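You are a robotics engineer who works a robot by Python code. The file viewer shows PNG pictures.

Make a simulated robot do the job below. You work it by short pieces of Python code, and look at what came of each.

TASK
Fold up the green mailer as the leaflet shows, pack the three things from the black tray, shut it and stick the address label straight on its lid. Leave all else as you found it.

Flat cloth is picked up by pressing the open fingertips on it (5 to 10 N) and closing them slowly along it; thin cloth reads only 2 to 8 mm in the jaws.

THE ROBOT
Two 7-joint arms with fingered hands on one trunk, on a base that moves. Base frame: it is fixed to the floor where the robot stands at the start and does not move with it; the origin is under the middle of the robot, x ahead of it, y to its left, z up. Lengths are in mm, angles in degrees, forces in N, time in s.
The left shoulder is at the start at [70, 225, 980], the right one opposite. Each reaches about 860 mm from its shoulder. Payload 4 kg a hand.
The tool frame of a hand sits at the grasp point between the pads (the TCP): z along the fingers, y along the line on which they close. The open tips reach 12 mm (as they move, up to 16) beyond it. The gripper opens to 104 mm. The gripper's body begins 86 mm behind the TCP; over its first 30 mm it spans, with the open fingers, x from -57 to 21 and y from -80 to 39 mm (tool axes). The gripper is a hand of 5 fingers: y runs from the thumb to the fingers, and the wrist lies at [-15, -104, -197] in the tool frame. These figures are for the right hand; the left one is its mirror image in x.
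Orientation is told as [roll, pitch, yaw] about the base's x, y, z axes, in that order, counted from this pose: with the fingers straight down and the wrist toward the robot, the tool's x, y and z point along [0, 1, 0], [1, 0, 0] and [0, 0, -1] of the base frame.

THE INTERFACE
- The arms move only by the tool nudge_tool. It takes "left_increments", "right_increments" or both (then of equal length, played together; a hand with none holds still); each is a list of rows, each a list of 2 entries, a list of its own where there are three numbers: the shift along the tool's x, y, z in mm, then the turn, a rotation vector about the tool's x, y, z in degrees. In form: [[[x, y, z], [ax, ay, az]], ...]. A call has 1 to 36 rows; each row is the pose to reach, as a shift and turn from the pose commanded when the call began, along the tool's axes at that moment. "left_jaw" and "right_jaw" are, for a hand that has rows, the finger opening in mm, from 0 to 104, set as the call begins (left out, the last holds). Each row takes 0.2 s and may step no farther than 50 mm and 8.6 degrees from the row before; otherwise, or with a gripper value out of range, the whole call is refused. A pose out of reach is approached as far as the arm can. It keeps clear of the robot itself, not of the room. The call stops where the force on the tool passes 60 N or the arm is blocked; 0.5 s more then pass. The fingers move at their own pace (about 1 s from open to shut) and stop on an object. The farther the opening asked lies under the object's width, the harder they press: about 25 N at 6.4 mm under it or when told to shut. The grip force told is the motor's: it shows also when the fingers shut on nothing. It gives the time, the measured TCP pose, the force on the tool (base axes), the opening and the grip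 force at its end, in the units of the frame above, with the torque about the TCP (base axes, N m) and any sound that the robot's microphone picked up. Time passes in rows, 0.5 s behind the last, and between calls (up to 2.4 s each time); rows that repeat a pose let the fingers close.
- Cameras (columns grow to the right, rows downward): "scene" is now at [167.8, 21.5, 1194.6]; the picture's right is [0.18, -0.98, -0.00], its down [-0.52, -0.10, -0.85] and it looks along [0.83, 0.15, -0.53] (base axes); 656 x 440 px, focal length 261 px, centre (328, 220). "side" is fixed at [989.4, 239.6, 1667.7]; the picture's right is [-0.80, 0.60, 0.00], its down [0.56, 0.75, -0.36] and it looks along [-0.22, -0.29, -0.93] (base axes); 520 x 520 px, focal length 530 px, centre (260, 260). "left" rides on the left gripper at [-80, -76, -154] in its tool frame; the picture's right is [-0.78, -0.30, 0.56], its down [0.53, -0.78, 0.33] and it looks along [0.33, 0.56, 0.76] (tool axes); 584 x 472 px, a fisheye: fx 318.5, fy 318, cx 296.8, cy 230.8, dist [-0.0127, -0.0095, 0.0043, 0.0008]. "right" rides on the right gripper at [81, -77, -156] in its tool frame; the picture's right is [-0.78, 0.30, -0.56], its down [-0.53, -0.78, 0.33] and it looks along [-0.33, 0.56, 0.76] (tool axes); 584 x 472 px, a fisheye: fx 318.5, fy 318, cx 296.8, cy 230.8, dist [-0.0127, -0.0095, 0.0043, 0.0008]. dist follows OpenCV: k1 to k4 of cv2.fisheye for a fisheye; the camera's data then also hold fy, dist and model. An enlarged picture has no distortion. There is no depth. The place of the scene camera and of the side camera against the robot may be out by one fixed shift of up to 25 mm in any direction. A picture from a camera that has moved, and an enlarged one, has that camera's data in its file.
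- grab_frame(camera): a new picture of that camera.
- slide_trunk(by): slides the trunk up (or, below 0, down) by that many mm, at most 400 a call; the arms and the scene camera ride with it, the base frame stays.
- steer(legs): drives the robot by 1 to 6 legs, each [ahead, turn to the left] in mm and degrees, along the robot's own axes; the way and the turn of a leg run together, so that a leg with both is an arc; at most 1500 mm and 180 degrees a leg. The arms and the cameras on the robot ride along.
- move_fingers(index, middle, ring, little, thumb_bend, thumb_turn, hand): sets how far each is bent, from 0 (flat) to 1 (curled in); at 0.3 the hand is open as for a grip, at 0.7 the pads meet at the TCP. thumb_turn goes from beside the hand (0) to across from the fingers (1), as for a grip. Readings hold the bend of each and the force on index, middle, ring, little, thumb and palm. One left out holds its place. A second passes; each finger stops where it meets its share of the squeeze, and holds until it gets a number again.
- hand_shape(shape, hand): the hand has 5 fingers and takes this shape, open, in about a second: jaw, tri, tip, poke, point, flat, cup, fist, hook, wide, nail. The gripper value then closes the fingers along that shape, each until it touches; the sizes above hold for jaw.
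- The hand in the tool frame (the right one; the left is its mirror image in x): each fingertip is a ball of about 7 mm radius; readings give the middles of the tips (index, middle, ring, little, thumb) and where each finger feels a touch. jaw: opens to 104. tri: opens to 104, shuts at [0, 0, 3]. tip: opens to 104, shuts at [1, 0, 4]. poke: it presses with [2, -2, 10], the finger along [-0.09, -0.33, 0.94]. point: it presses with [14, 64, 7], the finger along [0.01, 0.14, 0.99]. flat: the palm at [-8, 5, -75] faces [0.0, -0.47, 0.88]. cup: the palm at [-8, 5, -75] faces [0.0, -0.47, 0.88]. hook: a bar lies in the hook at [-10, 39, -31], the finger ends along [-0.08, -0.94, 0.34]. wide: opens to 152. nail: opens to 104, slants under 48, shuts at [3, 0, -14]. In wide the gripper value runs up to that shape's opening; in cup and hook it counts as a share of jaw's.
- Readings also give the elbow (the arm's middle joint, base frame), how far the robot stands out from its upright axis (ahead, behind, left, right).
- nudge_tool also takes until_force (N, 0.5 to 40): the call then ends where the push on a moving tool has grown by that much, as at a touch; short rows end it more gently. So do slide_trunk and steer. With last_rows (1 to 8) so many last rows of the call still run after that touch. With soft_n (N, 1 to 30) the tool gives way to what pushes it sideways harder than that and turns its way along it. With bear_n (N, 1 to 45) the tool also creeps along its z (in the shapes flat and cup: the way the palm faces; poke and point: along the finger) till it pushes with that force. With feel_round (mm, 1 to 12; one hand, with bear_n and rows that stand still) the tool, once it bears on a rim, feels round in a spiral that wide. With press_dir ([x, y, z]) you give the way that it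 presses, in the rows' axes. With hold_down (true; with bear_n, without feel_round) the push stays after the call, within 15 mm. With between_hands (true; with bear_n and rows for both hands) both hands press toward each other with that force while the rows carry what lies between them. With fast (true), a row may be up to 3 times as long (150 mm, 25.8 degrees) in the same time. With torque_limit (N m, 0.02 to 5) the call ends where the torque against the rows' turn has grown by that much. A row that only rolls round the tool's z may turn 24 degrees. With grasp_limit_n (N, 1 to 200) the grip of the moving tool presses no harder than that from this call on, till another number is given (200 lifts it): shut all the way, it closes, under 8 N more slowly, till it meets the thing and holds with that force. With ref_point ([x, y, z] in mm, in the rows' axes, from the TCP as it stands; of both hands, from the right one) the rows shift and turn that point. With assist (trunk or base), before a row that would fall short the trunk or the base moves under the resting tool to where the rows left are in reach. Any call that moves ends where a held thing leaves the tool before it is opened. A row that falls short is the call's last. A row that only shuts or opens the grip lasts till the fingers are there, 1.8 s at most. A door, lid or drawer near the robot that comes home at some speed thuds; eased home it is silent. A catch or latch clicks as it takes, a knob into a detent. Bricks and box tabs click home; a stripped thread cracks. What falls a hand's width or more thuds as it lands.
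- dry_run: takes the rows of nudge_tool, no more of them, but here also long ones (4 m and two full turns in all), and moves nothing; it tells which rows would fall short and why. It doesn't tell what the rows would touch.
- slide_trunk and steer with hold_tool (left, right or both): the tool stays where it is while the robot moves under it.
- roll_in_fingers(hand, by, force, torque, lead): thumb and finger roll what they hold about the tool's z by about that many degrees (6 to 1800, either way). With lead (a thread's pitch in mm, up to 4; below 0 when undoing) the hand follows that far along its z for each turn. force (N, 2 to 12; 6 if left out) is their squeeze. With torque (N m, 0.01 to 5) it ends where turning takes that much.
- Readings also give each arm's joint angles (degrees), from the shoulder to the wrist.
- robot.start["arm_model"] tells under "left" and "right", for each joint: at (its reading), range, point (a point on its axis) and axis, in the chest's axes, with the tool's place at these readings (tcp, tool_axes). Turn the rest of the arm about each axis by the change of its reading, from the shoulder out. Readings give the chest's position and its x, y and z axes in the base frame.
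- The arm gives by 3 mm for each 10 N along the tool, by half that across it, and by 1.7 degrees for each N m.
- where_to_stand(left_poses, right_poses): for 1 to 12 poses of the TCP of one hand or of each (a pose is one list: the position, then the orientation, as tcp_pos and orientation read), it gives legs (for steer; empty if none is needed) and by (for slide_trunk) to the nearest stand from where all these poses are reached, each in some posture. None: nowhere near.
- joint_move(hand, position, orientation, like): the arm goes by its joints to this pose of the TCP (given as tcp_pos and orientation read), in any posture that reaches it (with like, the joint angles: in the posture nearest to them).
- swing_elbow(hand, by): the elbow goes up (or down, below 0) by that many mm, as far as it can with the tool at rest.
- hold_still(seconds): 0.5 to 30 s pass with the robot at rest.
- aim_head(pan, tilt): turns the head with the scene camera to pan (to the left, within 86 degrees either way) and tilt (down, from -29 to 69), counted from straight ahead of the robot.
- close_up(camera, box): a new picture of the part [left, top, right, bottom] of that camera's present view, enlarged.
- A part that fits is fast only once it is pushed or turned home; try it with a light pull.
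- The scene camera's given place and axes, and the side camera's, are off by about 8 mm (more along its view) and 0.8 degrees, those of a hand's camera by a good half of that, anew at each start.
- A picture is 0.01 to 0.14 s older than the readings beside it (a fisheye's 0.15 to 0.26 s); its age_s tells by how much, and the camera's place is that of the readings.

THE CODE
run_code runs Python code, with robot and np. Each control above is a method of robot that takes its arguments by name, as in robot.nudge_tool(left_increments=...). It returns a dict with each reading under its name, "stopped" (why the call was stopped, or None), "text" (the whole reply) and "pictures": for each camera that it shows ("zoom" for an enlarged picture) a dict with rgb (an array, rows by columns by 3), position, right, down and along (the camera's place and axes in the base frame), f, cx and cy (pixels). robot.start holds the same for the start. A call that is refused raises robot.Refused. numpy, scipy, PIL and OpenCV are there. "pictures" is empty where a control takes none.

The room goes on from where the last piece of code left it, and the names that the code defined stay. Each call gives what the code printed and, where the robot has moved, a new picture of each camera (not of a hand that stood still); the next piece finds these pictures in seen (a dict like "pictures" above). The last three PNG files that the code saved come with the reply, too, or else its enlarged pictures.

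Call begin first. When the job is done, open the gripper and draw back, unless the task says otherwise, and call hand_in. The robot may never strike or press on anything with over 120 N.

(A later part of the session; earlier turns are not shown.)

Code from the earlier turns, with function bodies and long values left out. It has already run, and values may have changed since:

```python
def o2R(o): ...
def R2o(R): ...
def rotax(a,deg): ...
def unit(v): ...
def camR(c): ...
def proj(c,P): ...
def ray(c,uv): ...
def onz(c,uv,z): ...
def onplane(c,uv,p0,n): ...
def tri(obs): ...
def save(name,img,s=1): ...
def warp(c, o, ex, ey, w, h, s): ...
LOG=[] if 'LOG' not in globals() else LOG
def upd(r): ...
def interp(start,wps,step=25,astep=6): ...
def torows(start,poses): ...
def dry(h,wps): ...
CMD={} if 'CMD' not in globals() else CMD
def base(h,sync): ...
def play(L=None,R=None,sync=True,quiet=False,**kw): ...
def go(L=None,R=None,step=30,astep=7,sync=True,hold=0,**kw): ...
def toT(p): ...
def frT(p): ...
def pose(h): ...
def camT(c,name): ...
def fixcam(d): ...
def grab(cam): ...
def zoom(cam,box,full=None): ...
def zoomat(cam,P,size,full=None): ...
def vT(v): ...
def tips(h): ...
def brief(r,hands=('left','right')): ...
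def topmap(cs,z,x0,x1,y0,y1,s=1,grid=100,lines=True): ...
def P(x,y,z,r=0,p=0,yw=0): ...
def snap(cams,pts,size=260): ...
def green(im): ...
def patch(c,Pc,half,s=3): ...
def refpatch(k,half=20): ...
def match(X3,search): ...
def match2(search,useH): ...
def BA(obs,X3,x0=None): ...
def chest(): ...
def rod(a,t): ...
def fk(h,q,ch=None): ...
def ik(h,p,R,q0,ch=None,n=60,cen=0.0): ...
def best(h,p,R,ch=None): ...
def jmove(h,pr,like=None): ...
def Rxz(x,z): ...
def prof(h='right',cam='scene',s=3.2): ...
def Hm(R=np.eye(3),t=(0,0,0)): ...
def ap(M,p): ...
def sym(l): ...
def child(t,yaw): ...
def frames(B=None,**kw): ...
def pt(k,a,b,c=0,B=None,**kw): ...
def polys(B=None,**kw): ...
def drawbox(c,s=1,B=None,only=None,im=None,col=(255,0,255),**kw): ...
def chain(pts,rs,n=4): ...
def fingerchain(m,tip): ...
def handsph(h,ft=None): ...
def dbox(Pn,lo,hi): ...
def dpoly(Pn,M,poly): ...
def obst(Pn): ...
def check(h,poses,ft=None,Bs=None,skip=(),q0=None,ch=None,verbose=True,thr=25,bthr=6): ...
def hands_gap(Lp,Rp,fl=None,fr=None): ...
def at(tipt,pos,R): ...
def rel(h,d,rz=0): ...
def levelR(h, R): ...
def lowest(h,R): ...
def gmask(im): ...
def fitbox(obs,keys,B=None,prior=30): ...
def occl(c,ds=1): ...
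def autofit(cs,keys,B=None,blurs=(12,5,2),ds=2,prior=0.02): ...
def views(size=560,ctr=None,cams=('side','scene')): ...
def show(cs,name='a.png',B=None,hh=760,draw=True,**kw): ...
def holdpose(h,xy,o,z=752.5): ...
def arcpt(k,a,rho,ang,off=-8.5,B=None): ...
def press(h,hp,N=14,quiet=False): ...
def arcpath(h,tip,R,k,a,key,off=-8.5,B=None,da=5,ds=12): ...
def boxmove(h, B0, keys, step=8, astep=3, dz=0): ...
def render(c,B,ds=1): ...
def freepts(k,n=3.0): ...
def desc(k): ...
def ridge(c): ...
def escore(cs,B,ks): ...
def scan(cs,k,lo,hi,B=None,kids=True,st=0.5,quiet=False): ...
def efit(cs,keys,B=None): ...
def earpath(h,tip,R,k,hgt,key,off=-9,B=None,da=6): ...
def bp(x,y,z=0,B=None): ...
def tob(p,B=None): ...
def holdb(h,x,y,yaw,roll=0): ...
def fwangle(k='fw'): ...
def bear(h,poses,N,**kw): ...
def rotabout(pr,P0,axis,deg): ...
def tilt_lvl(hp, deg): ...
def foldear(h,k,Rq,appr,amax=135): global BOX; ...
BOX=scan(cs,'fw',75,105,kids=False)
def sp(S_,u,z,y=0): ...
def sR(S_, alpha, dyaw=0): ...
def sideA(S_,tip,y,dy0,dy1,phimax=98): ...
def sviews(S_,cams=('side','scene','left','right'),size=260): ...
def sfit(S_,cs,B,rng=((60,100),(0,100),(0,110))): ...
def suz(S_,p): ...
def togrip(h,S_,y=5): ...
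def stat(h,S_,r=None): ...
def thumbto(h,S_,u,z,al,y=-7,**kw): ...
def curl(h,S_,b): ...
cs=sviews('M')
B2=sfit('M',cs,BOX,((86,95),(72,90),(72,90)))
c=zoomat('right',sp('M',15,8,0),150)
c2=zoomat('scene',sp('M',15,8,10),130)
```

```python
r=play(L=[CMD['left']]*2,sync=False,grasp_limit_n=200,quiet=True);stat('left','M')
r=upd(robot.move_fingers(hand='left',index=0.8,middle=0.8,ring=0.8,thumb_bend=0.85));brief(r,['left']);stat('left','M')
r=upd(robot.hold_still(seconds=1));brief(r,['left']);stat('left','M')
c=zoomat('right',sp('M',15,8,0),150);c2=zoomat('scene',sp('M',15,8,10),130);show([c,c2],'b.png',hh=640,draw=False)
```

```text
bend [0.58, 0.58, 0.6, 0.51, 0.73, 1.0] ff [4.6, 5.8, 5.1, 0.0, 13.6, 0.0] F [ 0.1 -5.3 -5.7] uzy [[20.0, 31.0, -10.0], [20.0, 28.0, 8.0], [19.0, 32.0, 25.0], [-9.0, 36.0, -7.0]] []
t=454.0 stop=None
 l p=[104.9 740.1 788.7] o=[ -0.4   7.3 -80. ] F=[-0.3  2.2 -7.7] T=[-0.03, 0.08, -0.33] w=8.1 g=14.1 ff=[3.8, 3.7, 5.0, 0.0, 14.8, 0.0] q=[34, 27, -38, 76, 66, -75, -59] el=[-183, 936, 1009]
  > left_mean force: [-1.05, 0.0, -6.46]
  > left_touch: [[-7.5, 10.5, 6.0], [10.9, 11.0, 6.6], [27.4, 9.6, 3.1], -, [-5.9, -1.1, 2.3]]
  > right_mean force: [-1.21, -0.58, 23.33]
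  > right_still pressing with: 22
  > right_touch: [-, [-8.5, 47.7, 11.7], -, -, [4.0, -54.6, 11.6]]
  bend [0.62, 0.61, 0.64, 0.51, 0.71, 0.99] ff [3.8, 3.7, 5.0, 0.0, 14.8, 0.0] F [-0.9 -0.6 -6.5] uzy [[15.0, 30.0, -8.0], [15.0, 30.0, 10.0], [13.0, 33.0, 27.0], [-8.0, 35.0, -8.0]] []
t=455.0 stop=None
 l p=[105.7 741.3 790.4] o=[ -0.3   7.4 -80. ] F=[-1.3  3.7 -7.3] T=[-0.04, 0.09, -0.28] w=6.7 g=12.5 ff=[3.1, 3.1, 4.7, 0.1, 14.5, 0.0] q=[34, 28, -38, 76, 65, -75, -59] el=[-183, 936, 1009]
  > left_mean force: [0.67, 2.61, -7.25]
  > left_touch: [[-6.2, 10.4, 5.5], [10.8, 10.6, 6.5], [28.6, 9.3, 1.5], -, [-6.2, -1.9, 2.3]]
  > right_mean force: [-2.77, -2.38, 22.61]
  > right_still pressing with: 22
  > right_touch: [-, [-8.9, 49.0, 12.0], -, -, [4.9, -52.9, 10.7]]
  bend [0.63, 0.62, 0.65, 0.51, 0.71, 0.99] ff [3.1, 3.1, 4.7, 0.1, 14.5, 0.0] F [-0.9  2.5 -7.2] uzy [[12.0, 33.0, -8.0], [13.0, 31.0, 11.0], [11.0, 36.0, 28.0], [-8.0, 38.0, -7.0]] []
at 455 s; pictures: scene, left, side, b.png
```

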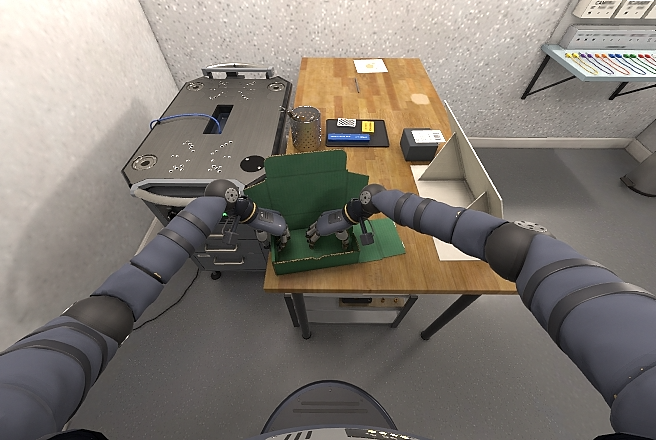

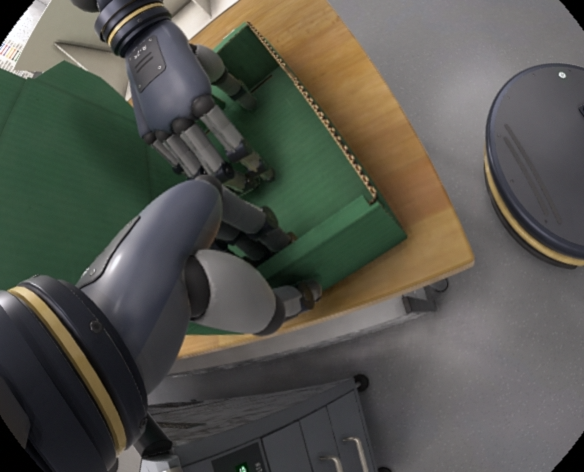

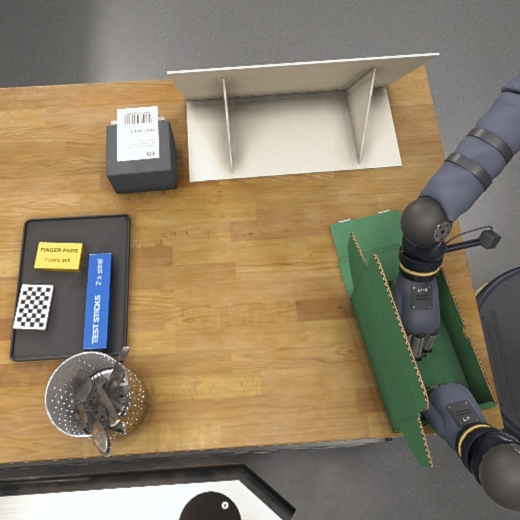

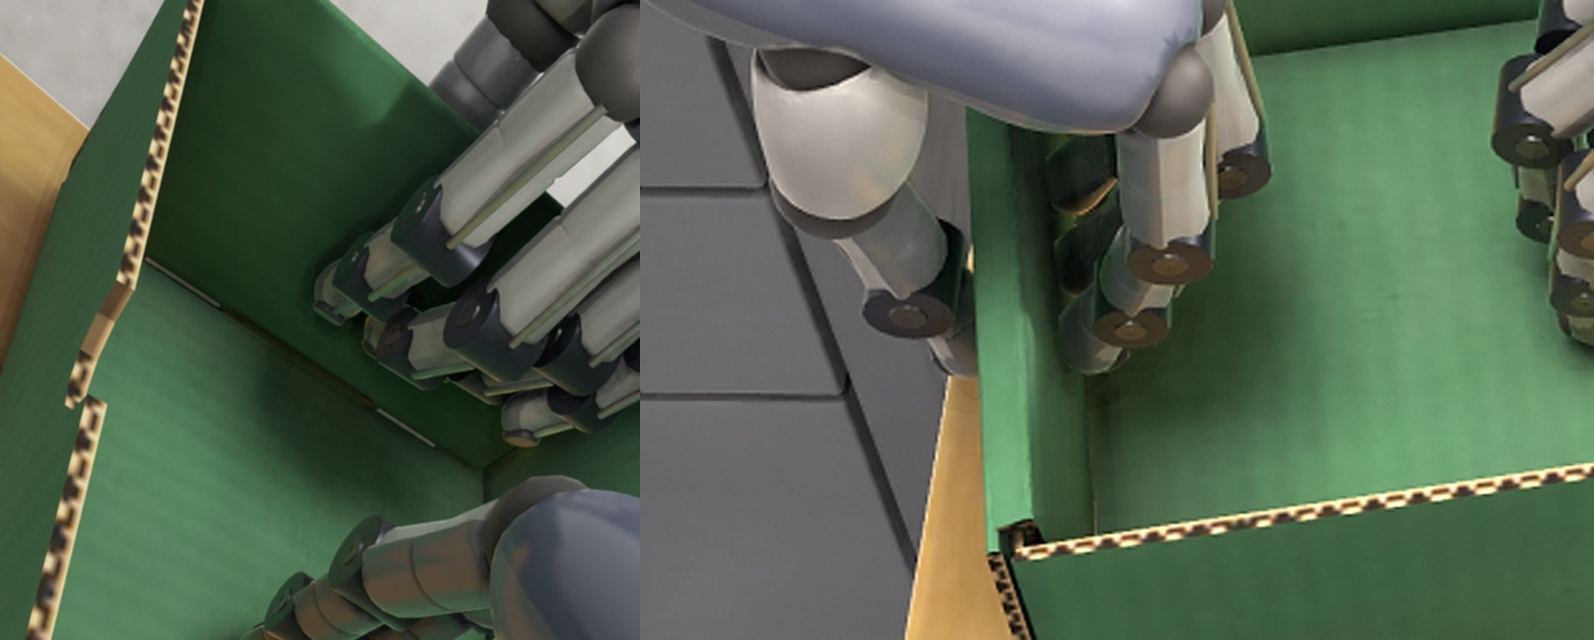

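```python
for i in range(4):
    r=go(L=rel('left',[0,0,-3]),step=1.5,sync=False,hold=2,quiet=True);brief(r,['left']);stat('left','M')
c=zoomat('right',sp('M',15,8,0),150);c2=zoomat('scene',sp('M',15,8,10),130);show([c,c2],'b.png',hh=640,draw=False)
```

```text
t=456.0 stop=None
 l p=[105.1 741.1 788.3] o=[ -0.1   7.3 -79.9] F=[-1.1  4.1 -4.9] T=[-0.03, 0.04, -0.28] w=5.9 g=12.6 ff=[3.0, 3.0, 4.6, 0.0, 14.8, 0.0] q=[34, 27, -38, 76, 65, -74, -59] el=[-177, 935, 1010]
  > left_mean force: [1.4, 3.82, -4.58]
  > left_touch: [[-6.7, 8.6, 6.4], [10.4, 9.3, 7.1], [27.9, 8.1, 2.0], -, [-6.2, -1.6, 2.0]]
  > right_mean force: [-2.64, -1.99, 21.55]
  > right_still pressing with: 22
  > right_touch: [-, [-8.2, 48.8, 12.5], -, -, [3.6, -53.0, 11.8]]
  bend [0.63, 0.63, 0.65, 0.51, 0.71, 0.99] ff [3.0, 3.0, 4.6, 0.0, 14.8, 0.0] F [-0.9  4.  -4.6] uzy [[12.0, 30.0, -7.0], [12.0, 29.0, 9.0], [12.0, 34.0, 27.0], [-8.0, 36.0, -7.0]] []
t=457.3 stop=None
 l p=[105.7 740.9 787.9] o=[ -0.1   7.3 -80. ] F=[-4.1  4.2 -1. ] T=[0.01, 0.06, -0.32] w=5.8 g=13.5 ff=[3.0, 3.1, 4.7, 0.1, 15.9, 0.1] q=[34, 27, -38, 75, 65, -74, -60] el=[-181, 935, 1011]
  > left_mean force: [0.24, 5.42, -0.87]
  > left_touch: [[-6.1, 8.6, 6.2], [11.5, 8.3, 6.5], [27.2, 7.7, 1.7], -, [-7.1, -2.0, 2.2]]
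  > right_mean force: [-2.17, -2.03, 21.38]
  > right_still pressing with: 22
  > right_touch: [-, [-8.9, 49.6, 12.5], -, -, [3.4, -53.5, 10.9]]
  bend [0.64, 0.63, 0.65, 0.51, 0.71, 0.99] ff [3.0, 3.1, 4.7, 0.1, 15.9, 0.1] F [-2.8  4.7 -0.9] uzy [[12.0, 30.0, -7.0], [12.0, 29.0, 10.0], [12.0, 34.0, 27.0], [-8.0, 36.0, -7.0]] []
t=458.6 stop=None
 l p=[105.8 740.2 786.7] o=[  0.   7. -80.] F=[-1.7  4.2  4.4] T=[-0.03, 0.09, -0.34] w=5.0 g=14.1 ff=[3.1, 3.0, 5.1, 0.1, 16.9, 0.1] q=[34, 27, -38, 75, 65, -74, -60] el=[-181, 933, 1012]
  > left_mean force: [0.68, 5.87, 4.74]
  > left_touch: [[-5.6, 7.9, 5.3], [11.1, 7.5, 6.1], [27.2, 7.2, 1.7], -, [-6.8, -1.0, 1.5]]
  > right_mean force: [-0.11, -1.73, 20.43]
  > right_still pressing with: 22
  > right_touch: [-, [-7.9, 50.6, 12.5], -, -, [3.6, -54.3, 10.2]]
  bend [0.64, 0.64, 0.66, 0.51, 0.72, 0.99] ff [3.1, 3.0, 5.1, 0.1, 16.9, 0.1] F [-2.7  5.3  4.7] uzy [[13.0, 29.0, -7.0], [13.0, 28.0, 10.0], [12.0, 33.0, 26.0], [-6.0, 35.0, -9.0]] []
t=459.6 stop=None
 l p=[106.1 740.1 786.3] o=[  0.1   7.  -80. ] F=[-4.1  5.9  8.4] T=[-0.04, 0.06, -0.32] w=4.9 g=14.9 ff=[3.1, 3.1, 5.3, 0.1, 18.0, 0.1] q=[34, 27, -38, 75, 65, -74, -60] el=[-181, 933, 1012]
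  > left_mean force: [0.51, 6.54, 8.6]
  > left_touch: [[-5.2, 6.9, 4.8], [10.5, 7.9, 6.4], [27.5, 6.8, 2.2], -, [-8.1, -0.2, 2.2]]
  > right_mean force: [0.77, -2.05, 21.53]
  > right_still pressing with: 22
  > right_touch: [-, [-8.2, 50.4, 11.8], -, -, [3.7, -54.9, 11.2]]
  bend [0.64, 0.64, 0.66, 0.51, 0.72, 0.98] ff [3.1, 3.1, 5.3, 0.1, 18.0, 0.1] F [-3.2  5.7  8.6] uzy [[13.0, 28.0, -6.0], [12.0, 28.0, 10.0], [12.0, 33.0, 26.0], [-6.0, 34.0, -8.0]] []
at 460 s; pictures: scene, left, side, b.png
```

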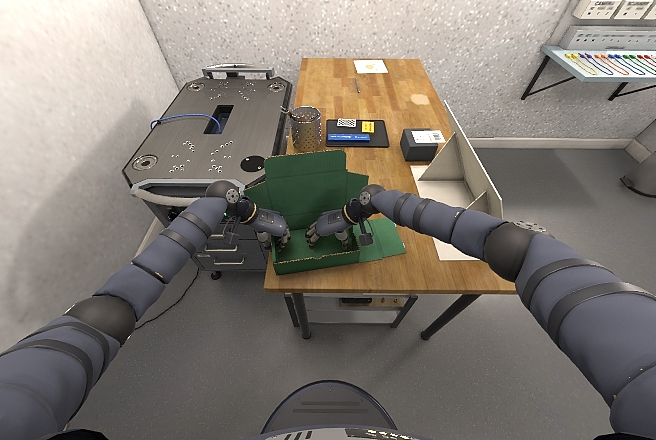

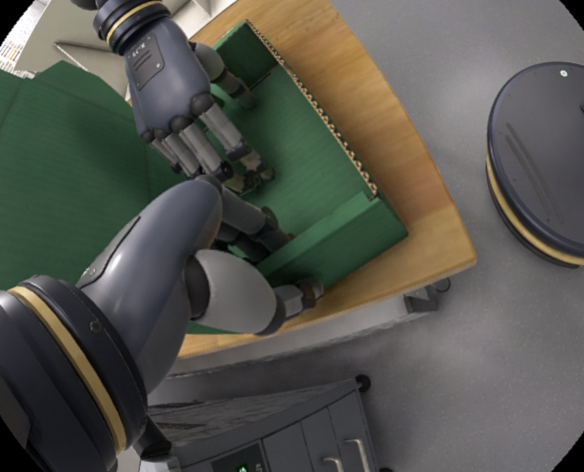

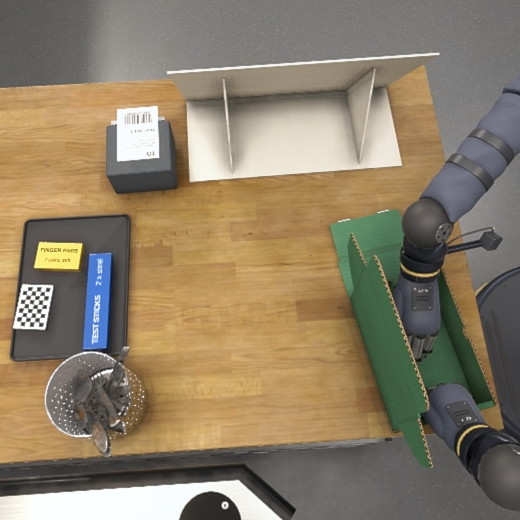

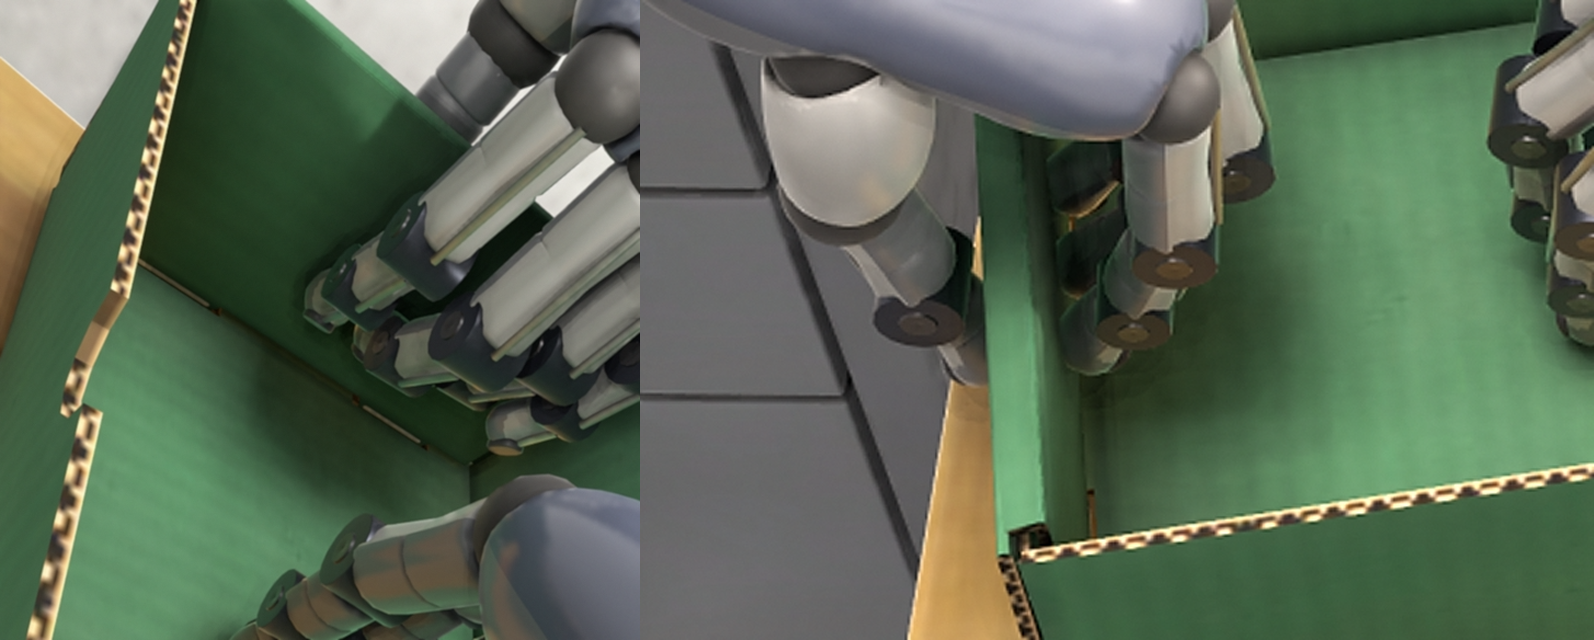

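```python
import re
print([l for t in LOG for l in t.split('\n') if re.search('click|sound|thud|heard',l)])
print([k for k in r.keys()])
c=zoomat('right',sp('M',8,2,-39),45);c2=zoomat('right',sp('M',8,2,39),45);show([c,c2],'a.png',hh=584,draw=False)
r=upd(robot.move_fingers(hand='left',index=0.58,middle=0.58,ring=0.6,thumb_bend=0.66));brief(r,['left']);stat('left','M')
r=upd(robot.move_fingers(hand='left',index=0.5,middle=0.5,ring=0.5,thumb_bend=0.55));brief(r,['left']);stat('left','M')
r=upd(robot.hold_still(seconds=1));stat('left','M')
c=zoomat('right',sp('M',15,8,0),150);c2=zoomat('scene',sp('M',15,8,10),130);show([c,c2],'b.png',hh=640,draw=False)
```

```text
[]
['stopped', 'text', 'time_s', 'left_tcp_pos', 'left_orientation', 'left_force', 'left_mean force', 'left_ft_torque', 'left_gripper_width', 'left_grasp_force', 'left_shape', 'left_bend', 'left_finger forces', 'left_fingertips', 'left_touch', 'left_joint angles', 'left_elbow', 'right_tcp_pos', 'right_orientation', 'right_force', 'right_mean force', 'right_still pressing with', 'right_ft_torque', 'right_gripper_width', 'right_grasp_force', 'right_shape', 'right_bend', 'right_finger forces', 'right_fingertips', 'right_touch', 'right_joint angles', 'right_elbow', "left joints allow a turn about the tool's z of", 'trunk travel left (down, up)', 'robot x, y, heading', 'stands out', 'chest position', 'chest axes', 'head pan, tilt', 'pictures']
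t=460.6 stop=None
 l p=[105.6 738.5 780.4] o=[ -0.1   7.2 -79.4] F=[-0.2 -0.5  0.7] T=[-0.01, -0.03, -0.03] w=23.8 g=0.0 ff=[0.0, 0.0, 0.0, 0.1, 0.0, 0.0] q=[33, 27, -38, 74, 65, -73, -60] el=[-181, 931, 1007]
  > left_mean force: [0.11, 1.56, 2.11]
  > right_mean force: [0.37, -1.08, 22.65]
  > right_still pressing with: 22
  > right_touch: [-, [-7.6, 49.8, 11.4], -, -, [3.4, -54.7, 10.5]]
  > heard: click, click, click, click
  bend [0.57, 0.57, 0.6, 0.51, 0.65, 0.99] ff [0.0, 0.0, 0.0, 0.1, 0.0, 0.0] F [-0.8  1.4  2.1] uzy [[24.0, 23.0, -8.0], [24.0, 22.0, 10.0], [23.0, 26.0, 27.0], [-14.0, 28.0, -5.0]] ['heard: click, click, click, click']
t=461.5 stop=None
 l p=[105.8 739.2 779. ] o=[ -0.1   7.2 -79.4] F=[ 0.7 -0.2  0.8] T=[-0.03, 0.01, 0.03] w=46.0 g=0.1 ff=[0.1, 0.0, 0.0, 0.0, 0.0, 0.0] q=[33, 27, -38, 74, 65, -73, -60] el=[-182, 929, 1009]
  > left_mean force: [0.27, 0.07, 0.17]
  > right_mean force: [-0.18, -0.67, 22.29]
  > right_still pressing with: 22
  > right_touch: [-, [-8.2, 49.6, 12.0], -, -, [4.9, -54.9, 9.8]]
  bend [0.5, 0.5, 0.5, 0.51, 0.53, 0.98] ff [0.1, 0.0, 0.0, 0.0, 0.0, 0.0] F [0.2 0.2 0.2] uzy [[33.0, 20.0, -7.0], [33.0, 20.0, 10.0], [33.0, 24.0, 27.0], [-28.0, 29.0, -5.0]] []
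  bend [0.5, 0.5, 0.5, 0.51, 0.53, 0.98] ff [0.1, 0.0, 0.0, 0.1, 0.0, 0.0] F [-0.1  0.  -0.1] uzy [[33.0, 20.0, -7.0], [33.0, 20.0, 10.0], [34.0, 24.0, 27.0], [-27.0, 29.0, -5.0]] []
at 463 s; pictures: scene, left, side, a.png, b.png
```

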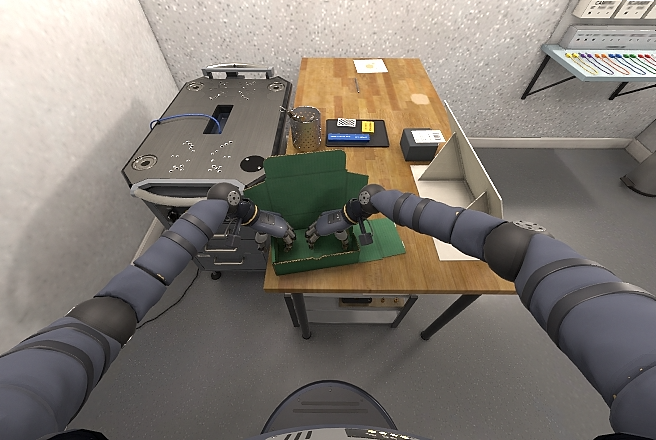

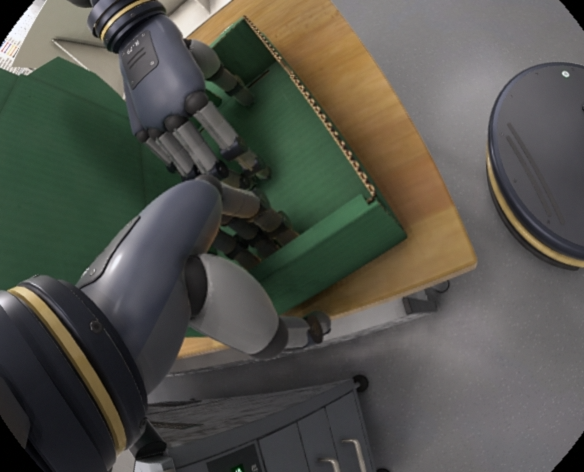

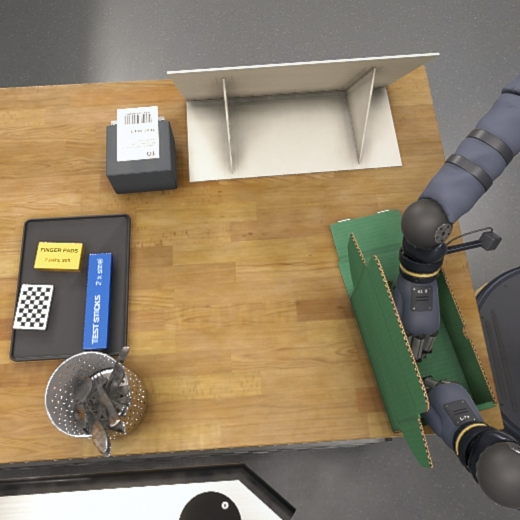

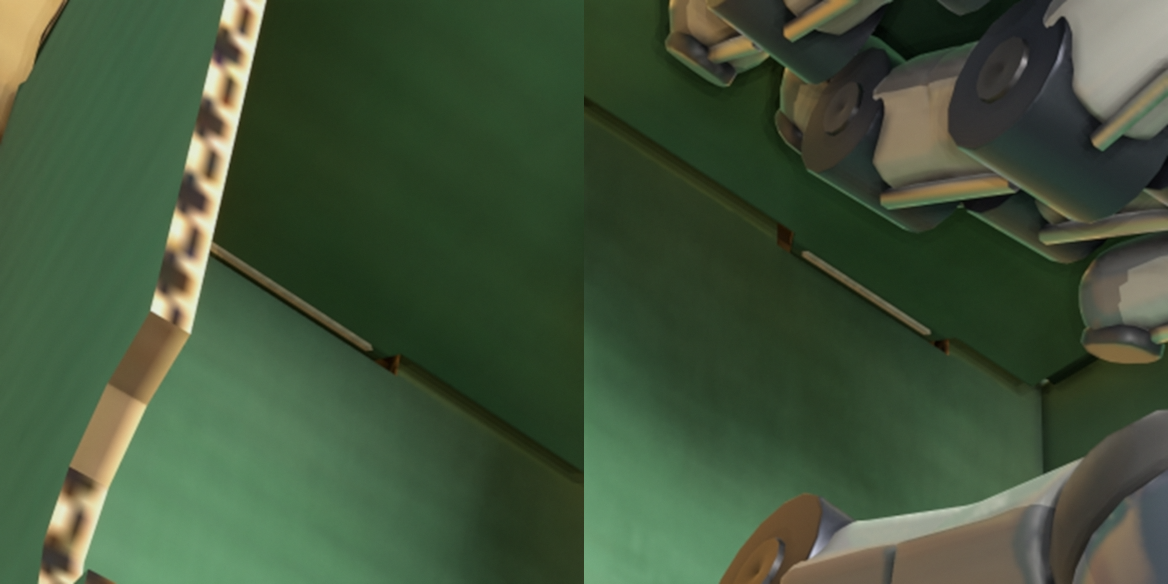

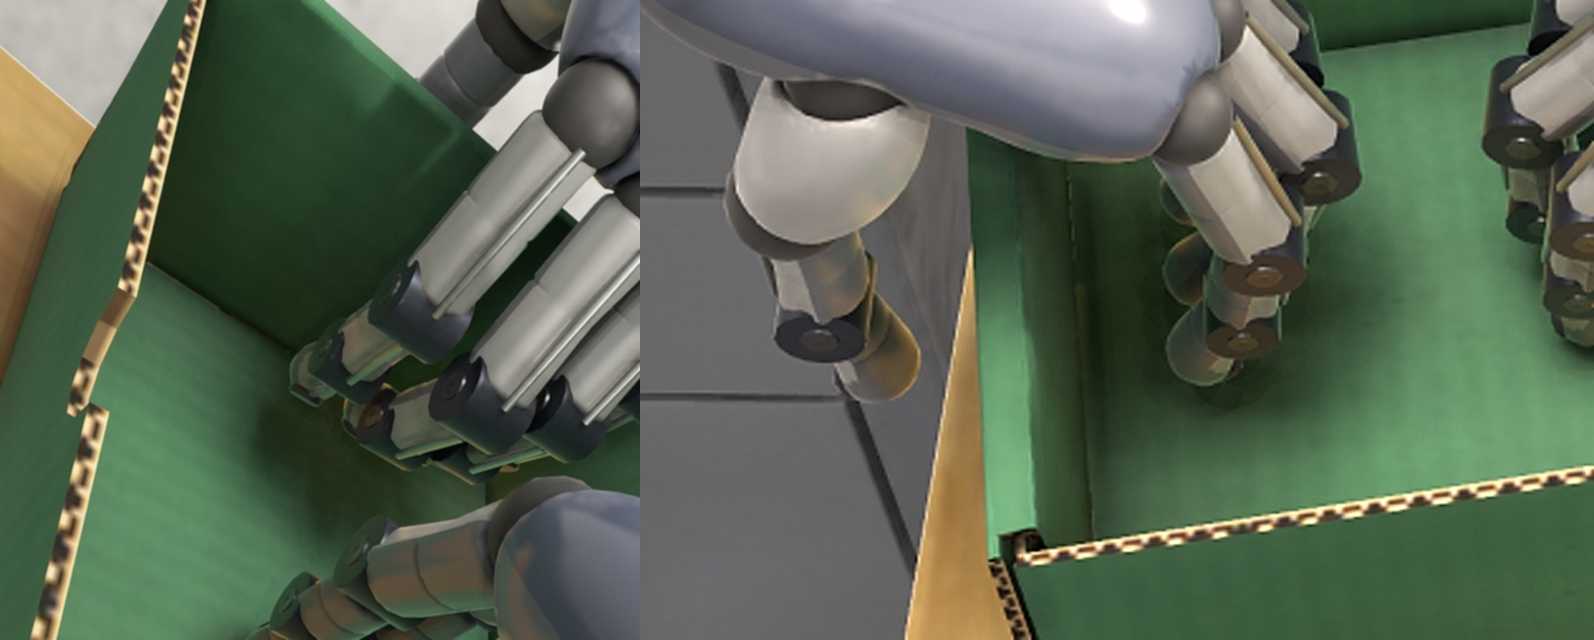

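```python
r=go(L=[rel('left',[0,0,40]),rel('left',[-10,10,90]),P(0,780,900,0,0,-30)],sync=False,quiet=True,step=20)
r=go(R=[(pose('right')[0]+[0,0,40],pose('right')[1]),(pose('right')[0]+[-15,0,115],pose('right')[1]),P(-30,420,900,0,0,40)],quiet=True,step=20)
r=upd(robot.hand_shape(shape='jaw',hand='left'))
BOX.update(sM=90.5,tM=88,iM=91.5)
cs=views(520,bp(20,0,90),('side','scene'));BOX=autofit(cs,['x','y','yaw','bw'],BOX,blurs=(5,2));BOX=scan(cs,'fw',75,105,kids=False);BOX=scan(cs,'eFP',70,110);BOX=scan(cs,'eBP',70,110);show(cs,hh=600)
c=zoomat('right',sp('M',5,30,0),200);c2=zoomat('left',sp('M',5,30,0),200);show([c,c2],'b.png',hh=640,draw=False)
```

```text
{'x': 127.7, 'y': 625.5, 'yaw': -79.2, 'bw': 86.4} cost 659
fw 89.0 per cam [('side', 89.0, 0.15), ('scene', 89.0, 0.29)]
eFP 89.5 per cam [('side', 90.0, 0.11), ('scene', 89.5, 0.15)]
eBP 89.0 per cam [('side', 88.0, 0.08), ('scene', 89.0, 0.12)]
at 471 s; pictures: scene, right, left, side, a.png, b.png
```

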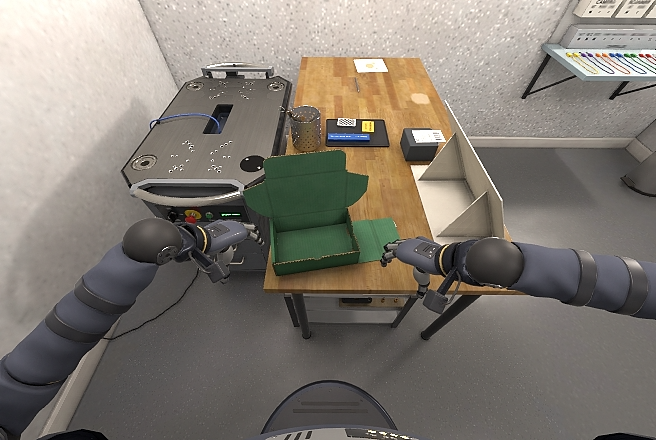

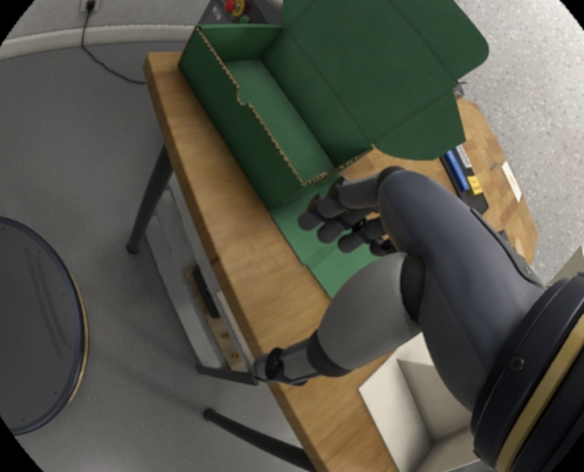

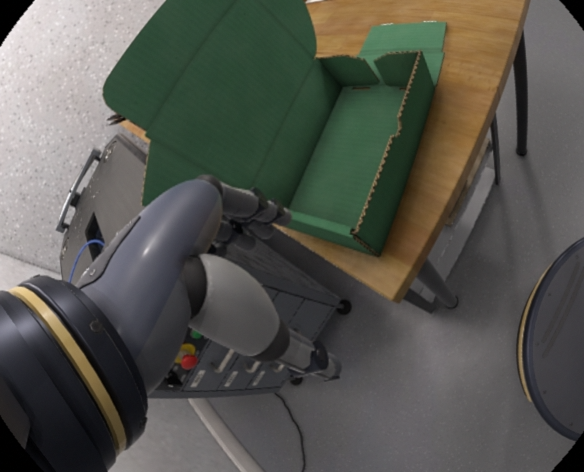

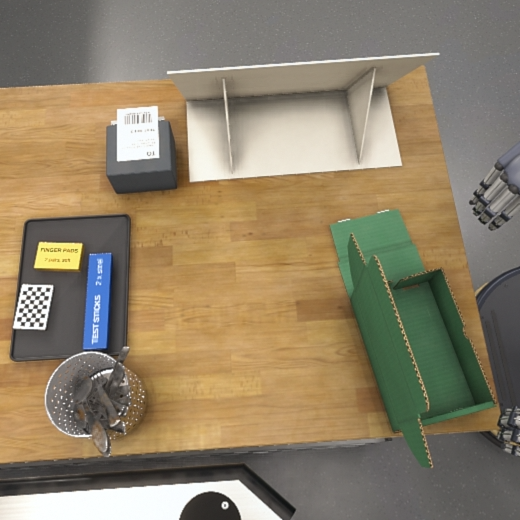

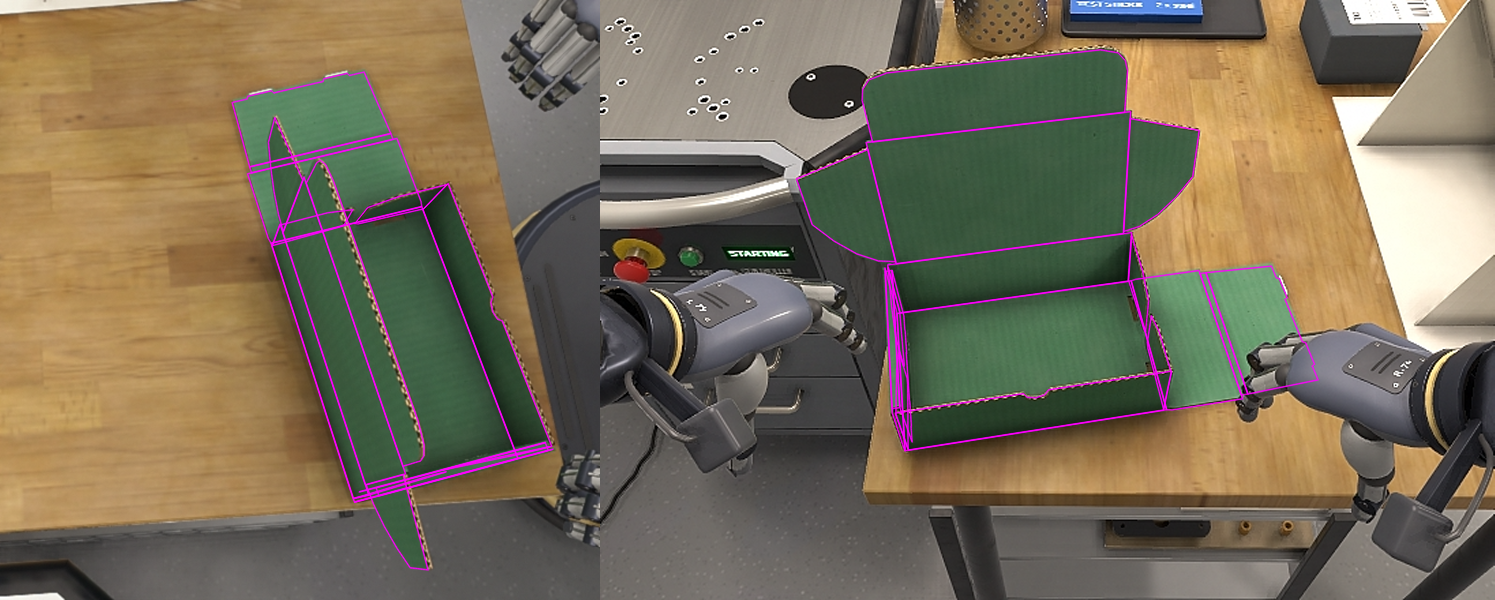

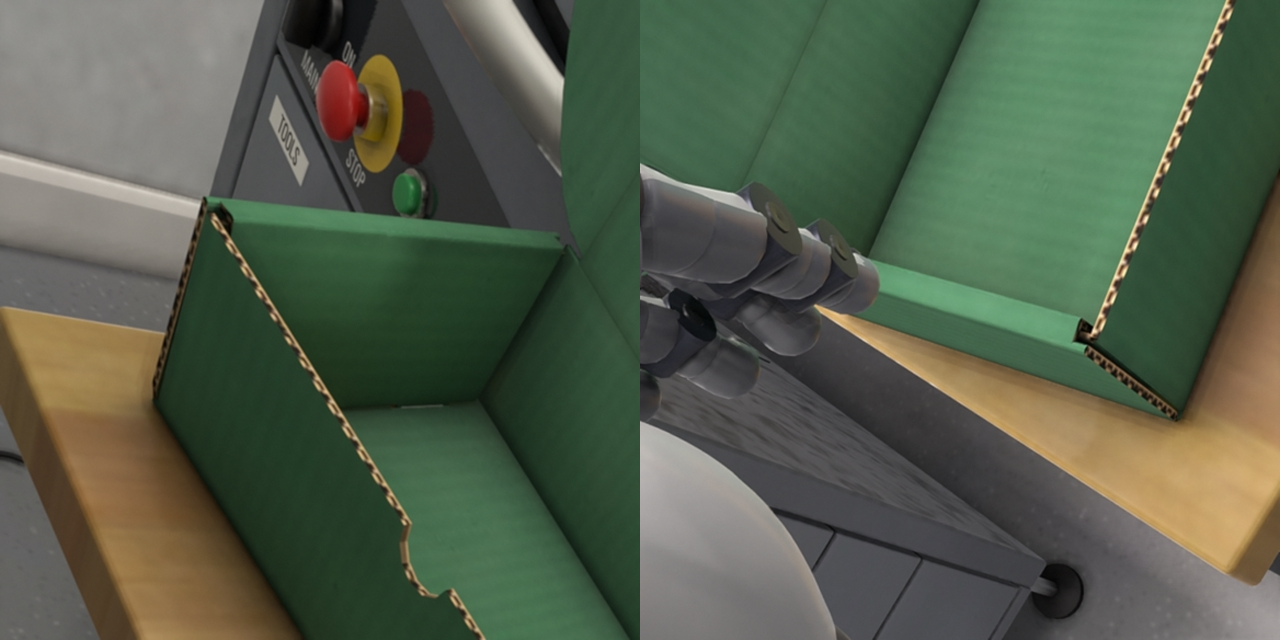

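```python
def pinchwall(h,x,depth=24,yawoff=0,op=50,N=12):
    K='L' if h=='left' else 'R';g=pt('fw',-x,71-depth);Rg=o2R([0,0,BOX['yaw']+90+yawoff])
    path=interp(pose(h),[(g+[0,0,70],Rg)],25)+interp((g+[0,0,70],Rg),[(g,Rg)],12)
    o=check(h,path,thr=30,bthr=3)
    r=play(**{K:path[:-6],h+'_jaw':op},quiet=True);r=play(**{K:path[-6:]},sync=False,quiet=True,until_force=5)
    r=play(**{K:[CMD[h]]*7,h+'_jaw':0},sync=False,grasp_limit_n=N);return r
def unpinch(h,op=55,up=70):
    K='L' if h=='left' else 'R'
    r=play(**{K:[CMD[h]]*5,h+'_jaw':op},sync=False,quiet=True)
    r=go(**{K:rel(h,[0,0,up])},sync=False,quiet=True,step=20)
r=go(R=P(-90,330,930,0,0,40),quiet=True)
r=pinchwall('left',-32)
pl,Bs=boxmove('left',BOX,[(135,620,-100),(120,610,-131)],step=6,astep=2.5)
check('left',pl,Bs=False)
r=play(L=pl+[pl[-1]]*2,sync=False,until_force=8)
cs=views(560,[100,560,830],('side','scene'));B2=autofit(cs,['x','y','yaw','bw'],Bs[-1]);show(cs,B=B2,hh=600)
```

```text
left rows 13 min joint margin 16 at 0 [9, 43, -25, 128, 33, -74, 20] ik err 0.0 at 6
  
t=481.0 stop=None
 l p=[ 45.7 644.8 798.2] o=[-0.1  0.  10.9] F=[ 0.1 -0.   0.1] T=[0.02, 0.01, 0.02] w=0.1 g=12.0 ff=[6.5, 3.4, 0.8, 0.3, 11.0, 0.0] q=[12, 13, -42, 106, -13, -83, 54] el=[-278, 855, 936]
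  > left_mean force: [-0.02, -0.03, -0.09]
  > left_touch: [[-6.9, -0.5, 4.3], [10.4, -0.2, 3.9], [27.4, -3.4, 0.0], [41.8, -3.8, -11.7], [0.2, -3.5, 3.1]]
  > right_mean force: [-0.01, 0.0, -0.06]
left rows 22 min joint margin 33 at 0 [12, 14, -43, 105, -10, -82, 52] ik err 0.0 at 16
  
t=486.3 stop=None
 l p=[ 82.4 685.2 798.1] o=[ -0.2  -0.2 -40.7] F=[-0.3 -0.1 -0.1] T=[-0.01, 0.04, 0.08] w=0.1 g=12.0 ff=[9.7, 2.1, 0.0, 0.0, 11.7, 0.0] q=[26, 34, -48, 98, 40, -54, 2] el=[-225, 966, 1000]
  > left_mean force: [-0.19, 0.14, 0.2]
  > left_touch: [[-7.9, 1.4, 5.0], [8.9, -4.2, 3.5], -, -, [-0.5, -4.1, 3.1]]
  > right_mean force: [-0.22, -0.02, -0.14]
{'x': 138.1, 'y': 628.1, 'yaw': -109.4, 'bw': 86.0} cost 562
at 486 s; pictures: scene, right, left, side, a.png
```

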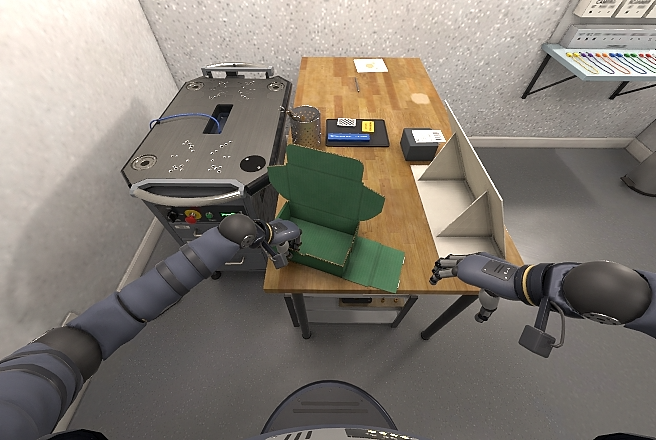

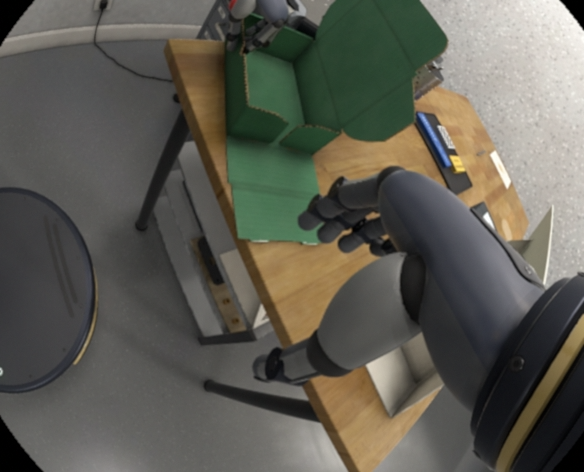

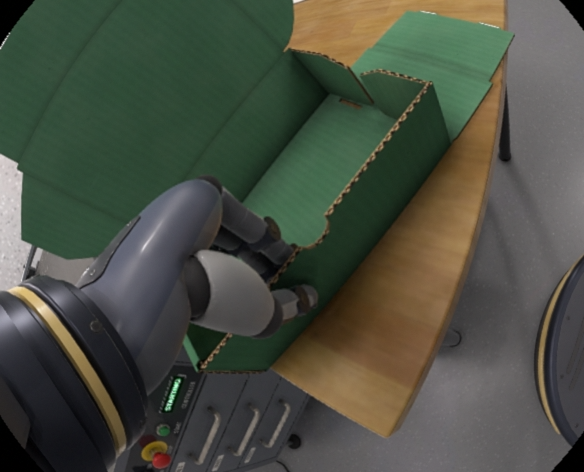

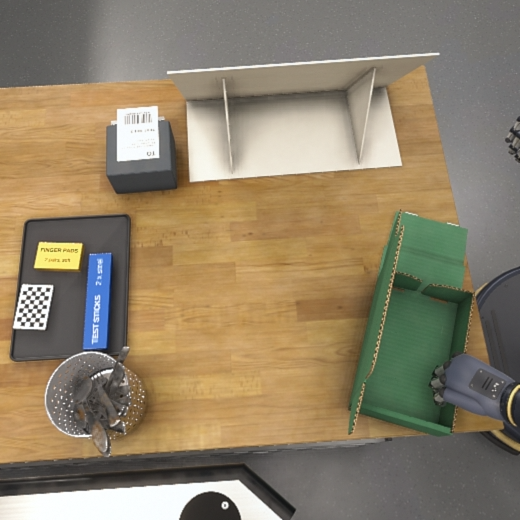

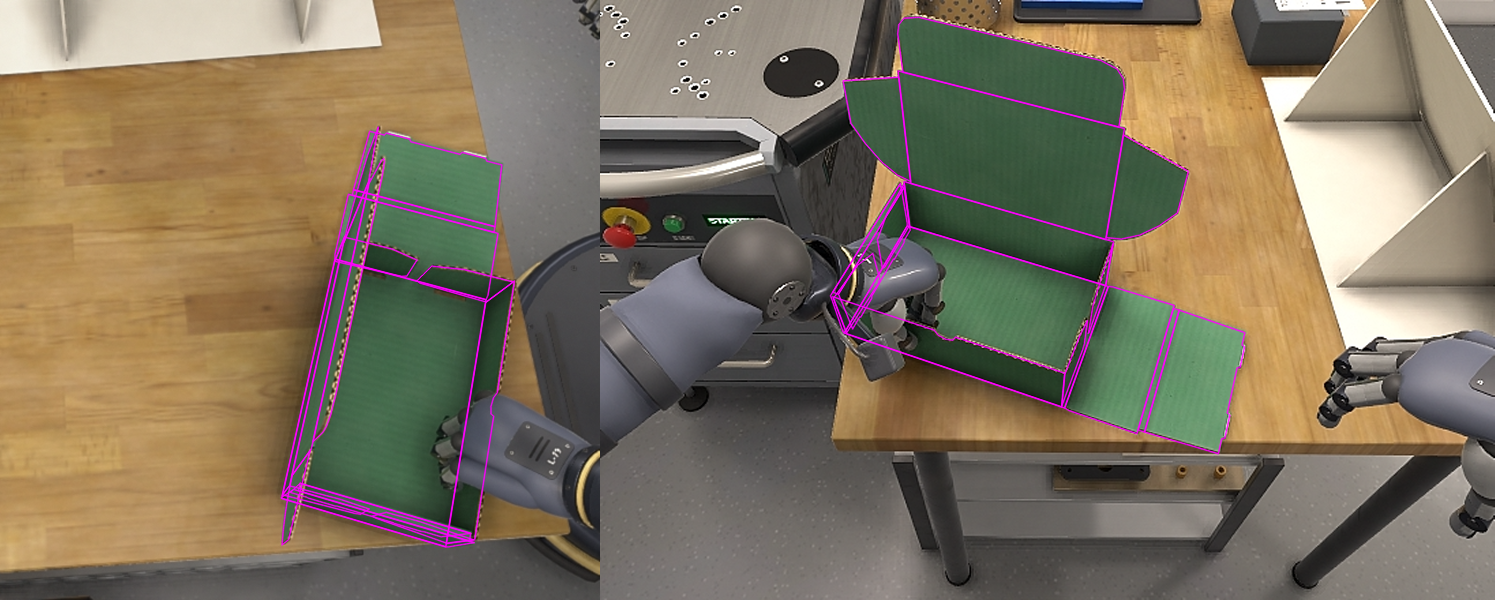

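```python
r=play(L=[CMD['left']]*3,sync=False,left_jaw=0,grasp_limit_n=20,quiet=True)
r=go(L=rel('left',[0,0,0],-12),astep=2,sync=False,hold=2,until_force=8)
cs=views(560,[100,560,830],('side','scene'));B2=autofit(cs,['x','y','yaw','bw'],{**B2,'x':125,'y':615,'yaw':-125});show(cs,B=B2,hh=600)
```

```text
t=489.1 stop=None
 l p=[ 82.8 685.6 798.1] o=[  0.   -0.1 -52.8] F=[ 1.   0.7 -0.1] T=[-0.05, -0.02, 0.04] w=0.1 g=19.8 ff=[13.2, 4.8, 0.1, 0.0, 17.6, 0.1] q=[30, 36, -51, 94, 53, -52, -14] el=[-210, 974, 1015]
  > left_mean force: [0.09, -0.38, -0.34]
  > left_touch: [[-3.0, 1.0, 4.6], [9.4, -1.4, 2.6], -, -, [2.4, -3.1, 1.8]]
  > right_mean force: [-0.13, -0.04, 0.04]
{'x': 122.2, 'y': 613.8, 'yaw': -126.6, 'bw': 86.3} cost 281
at 489 s; pictures: scene, left, side, a.png
```

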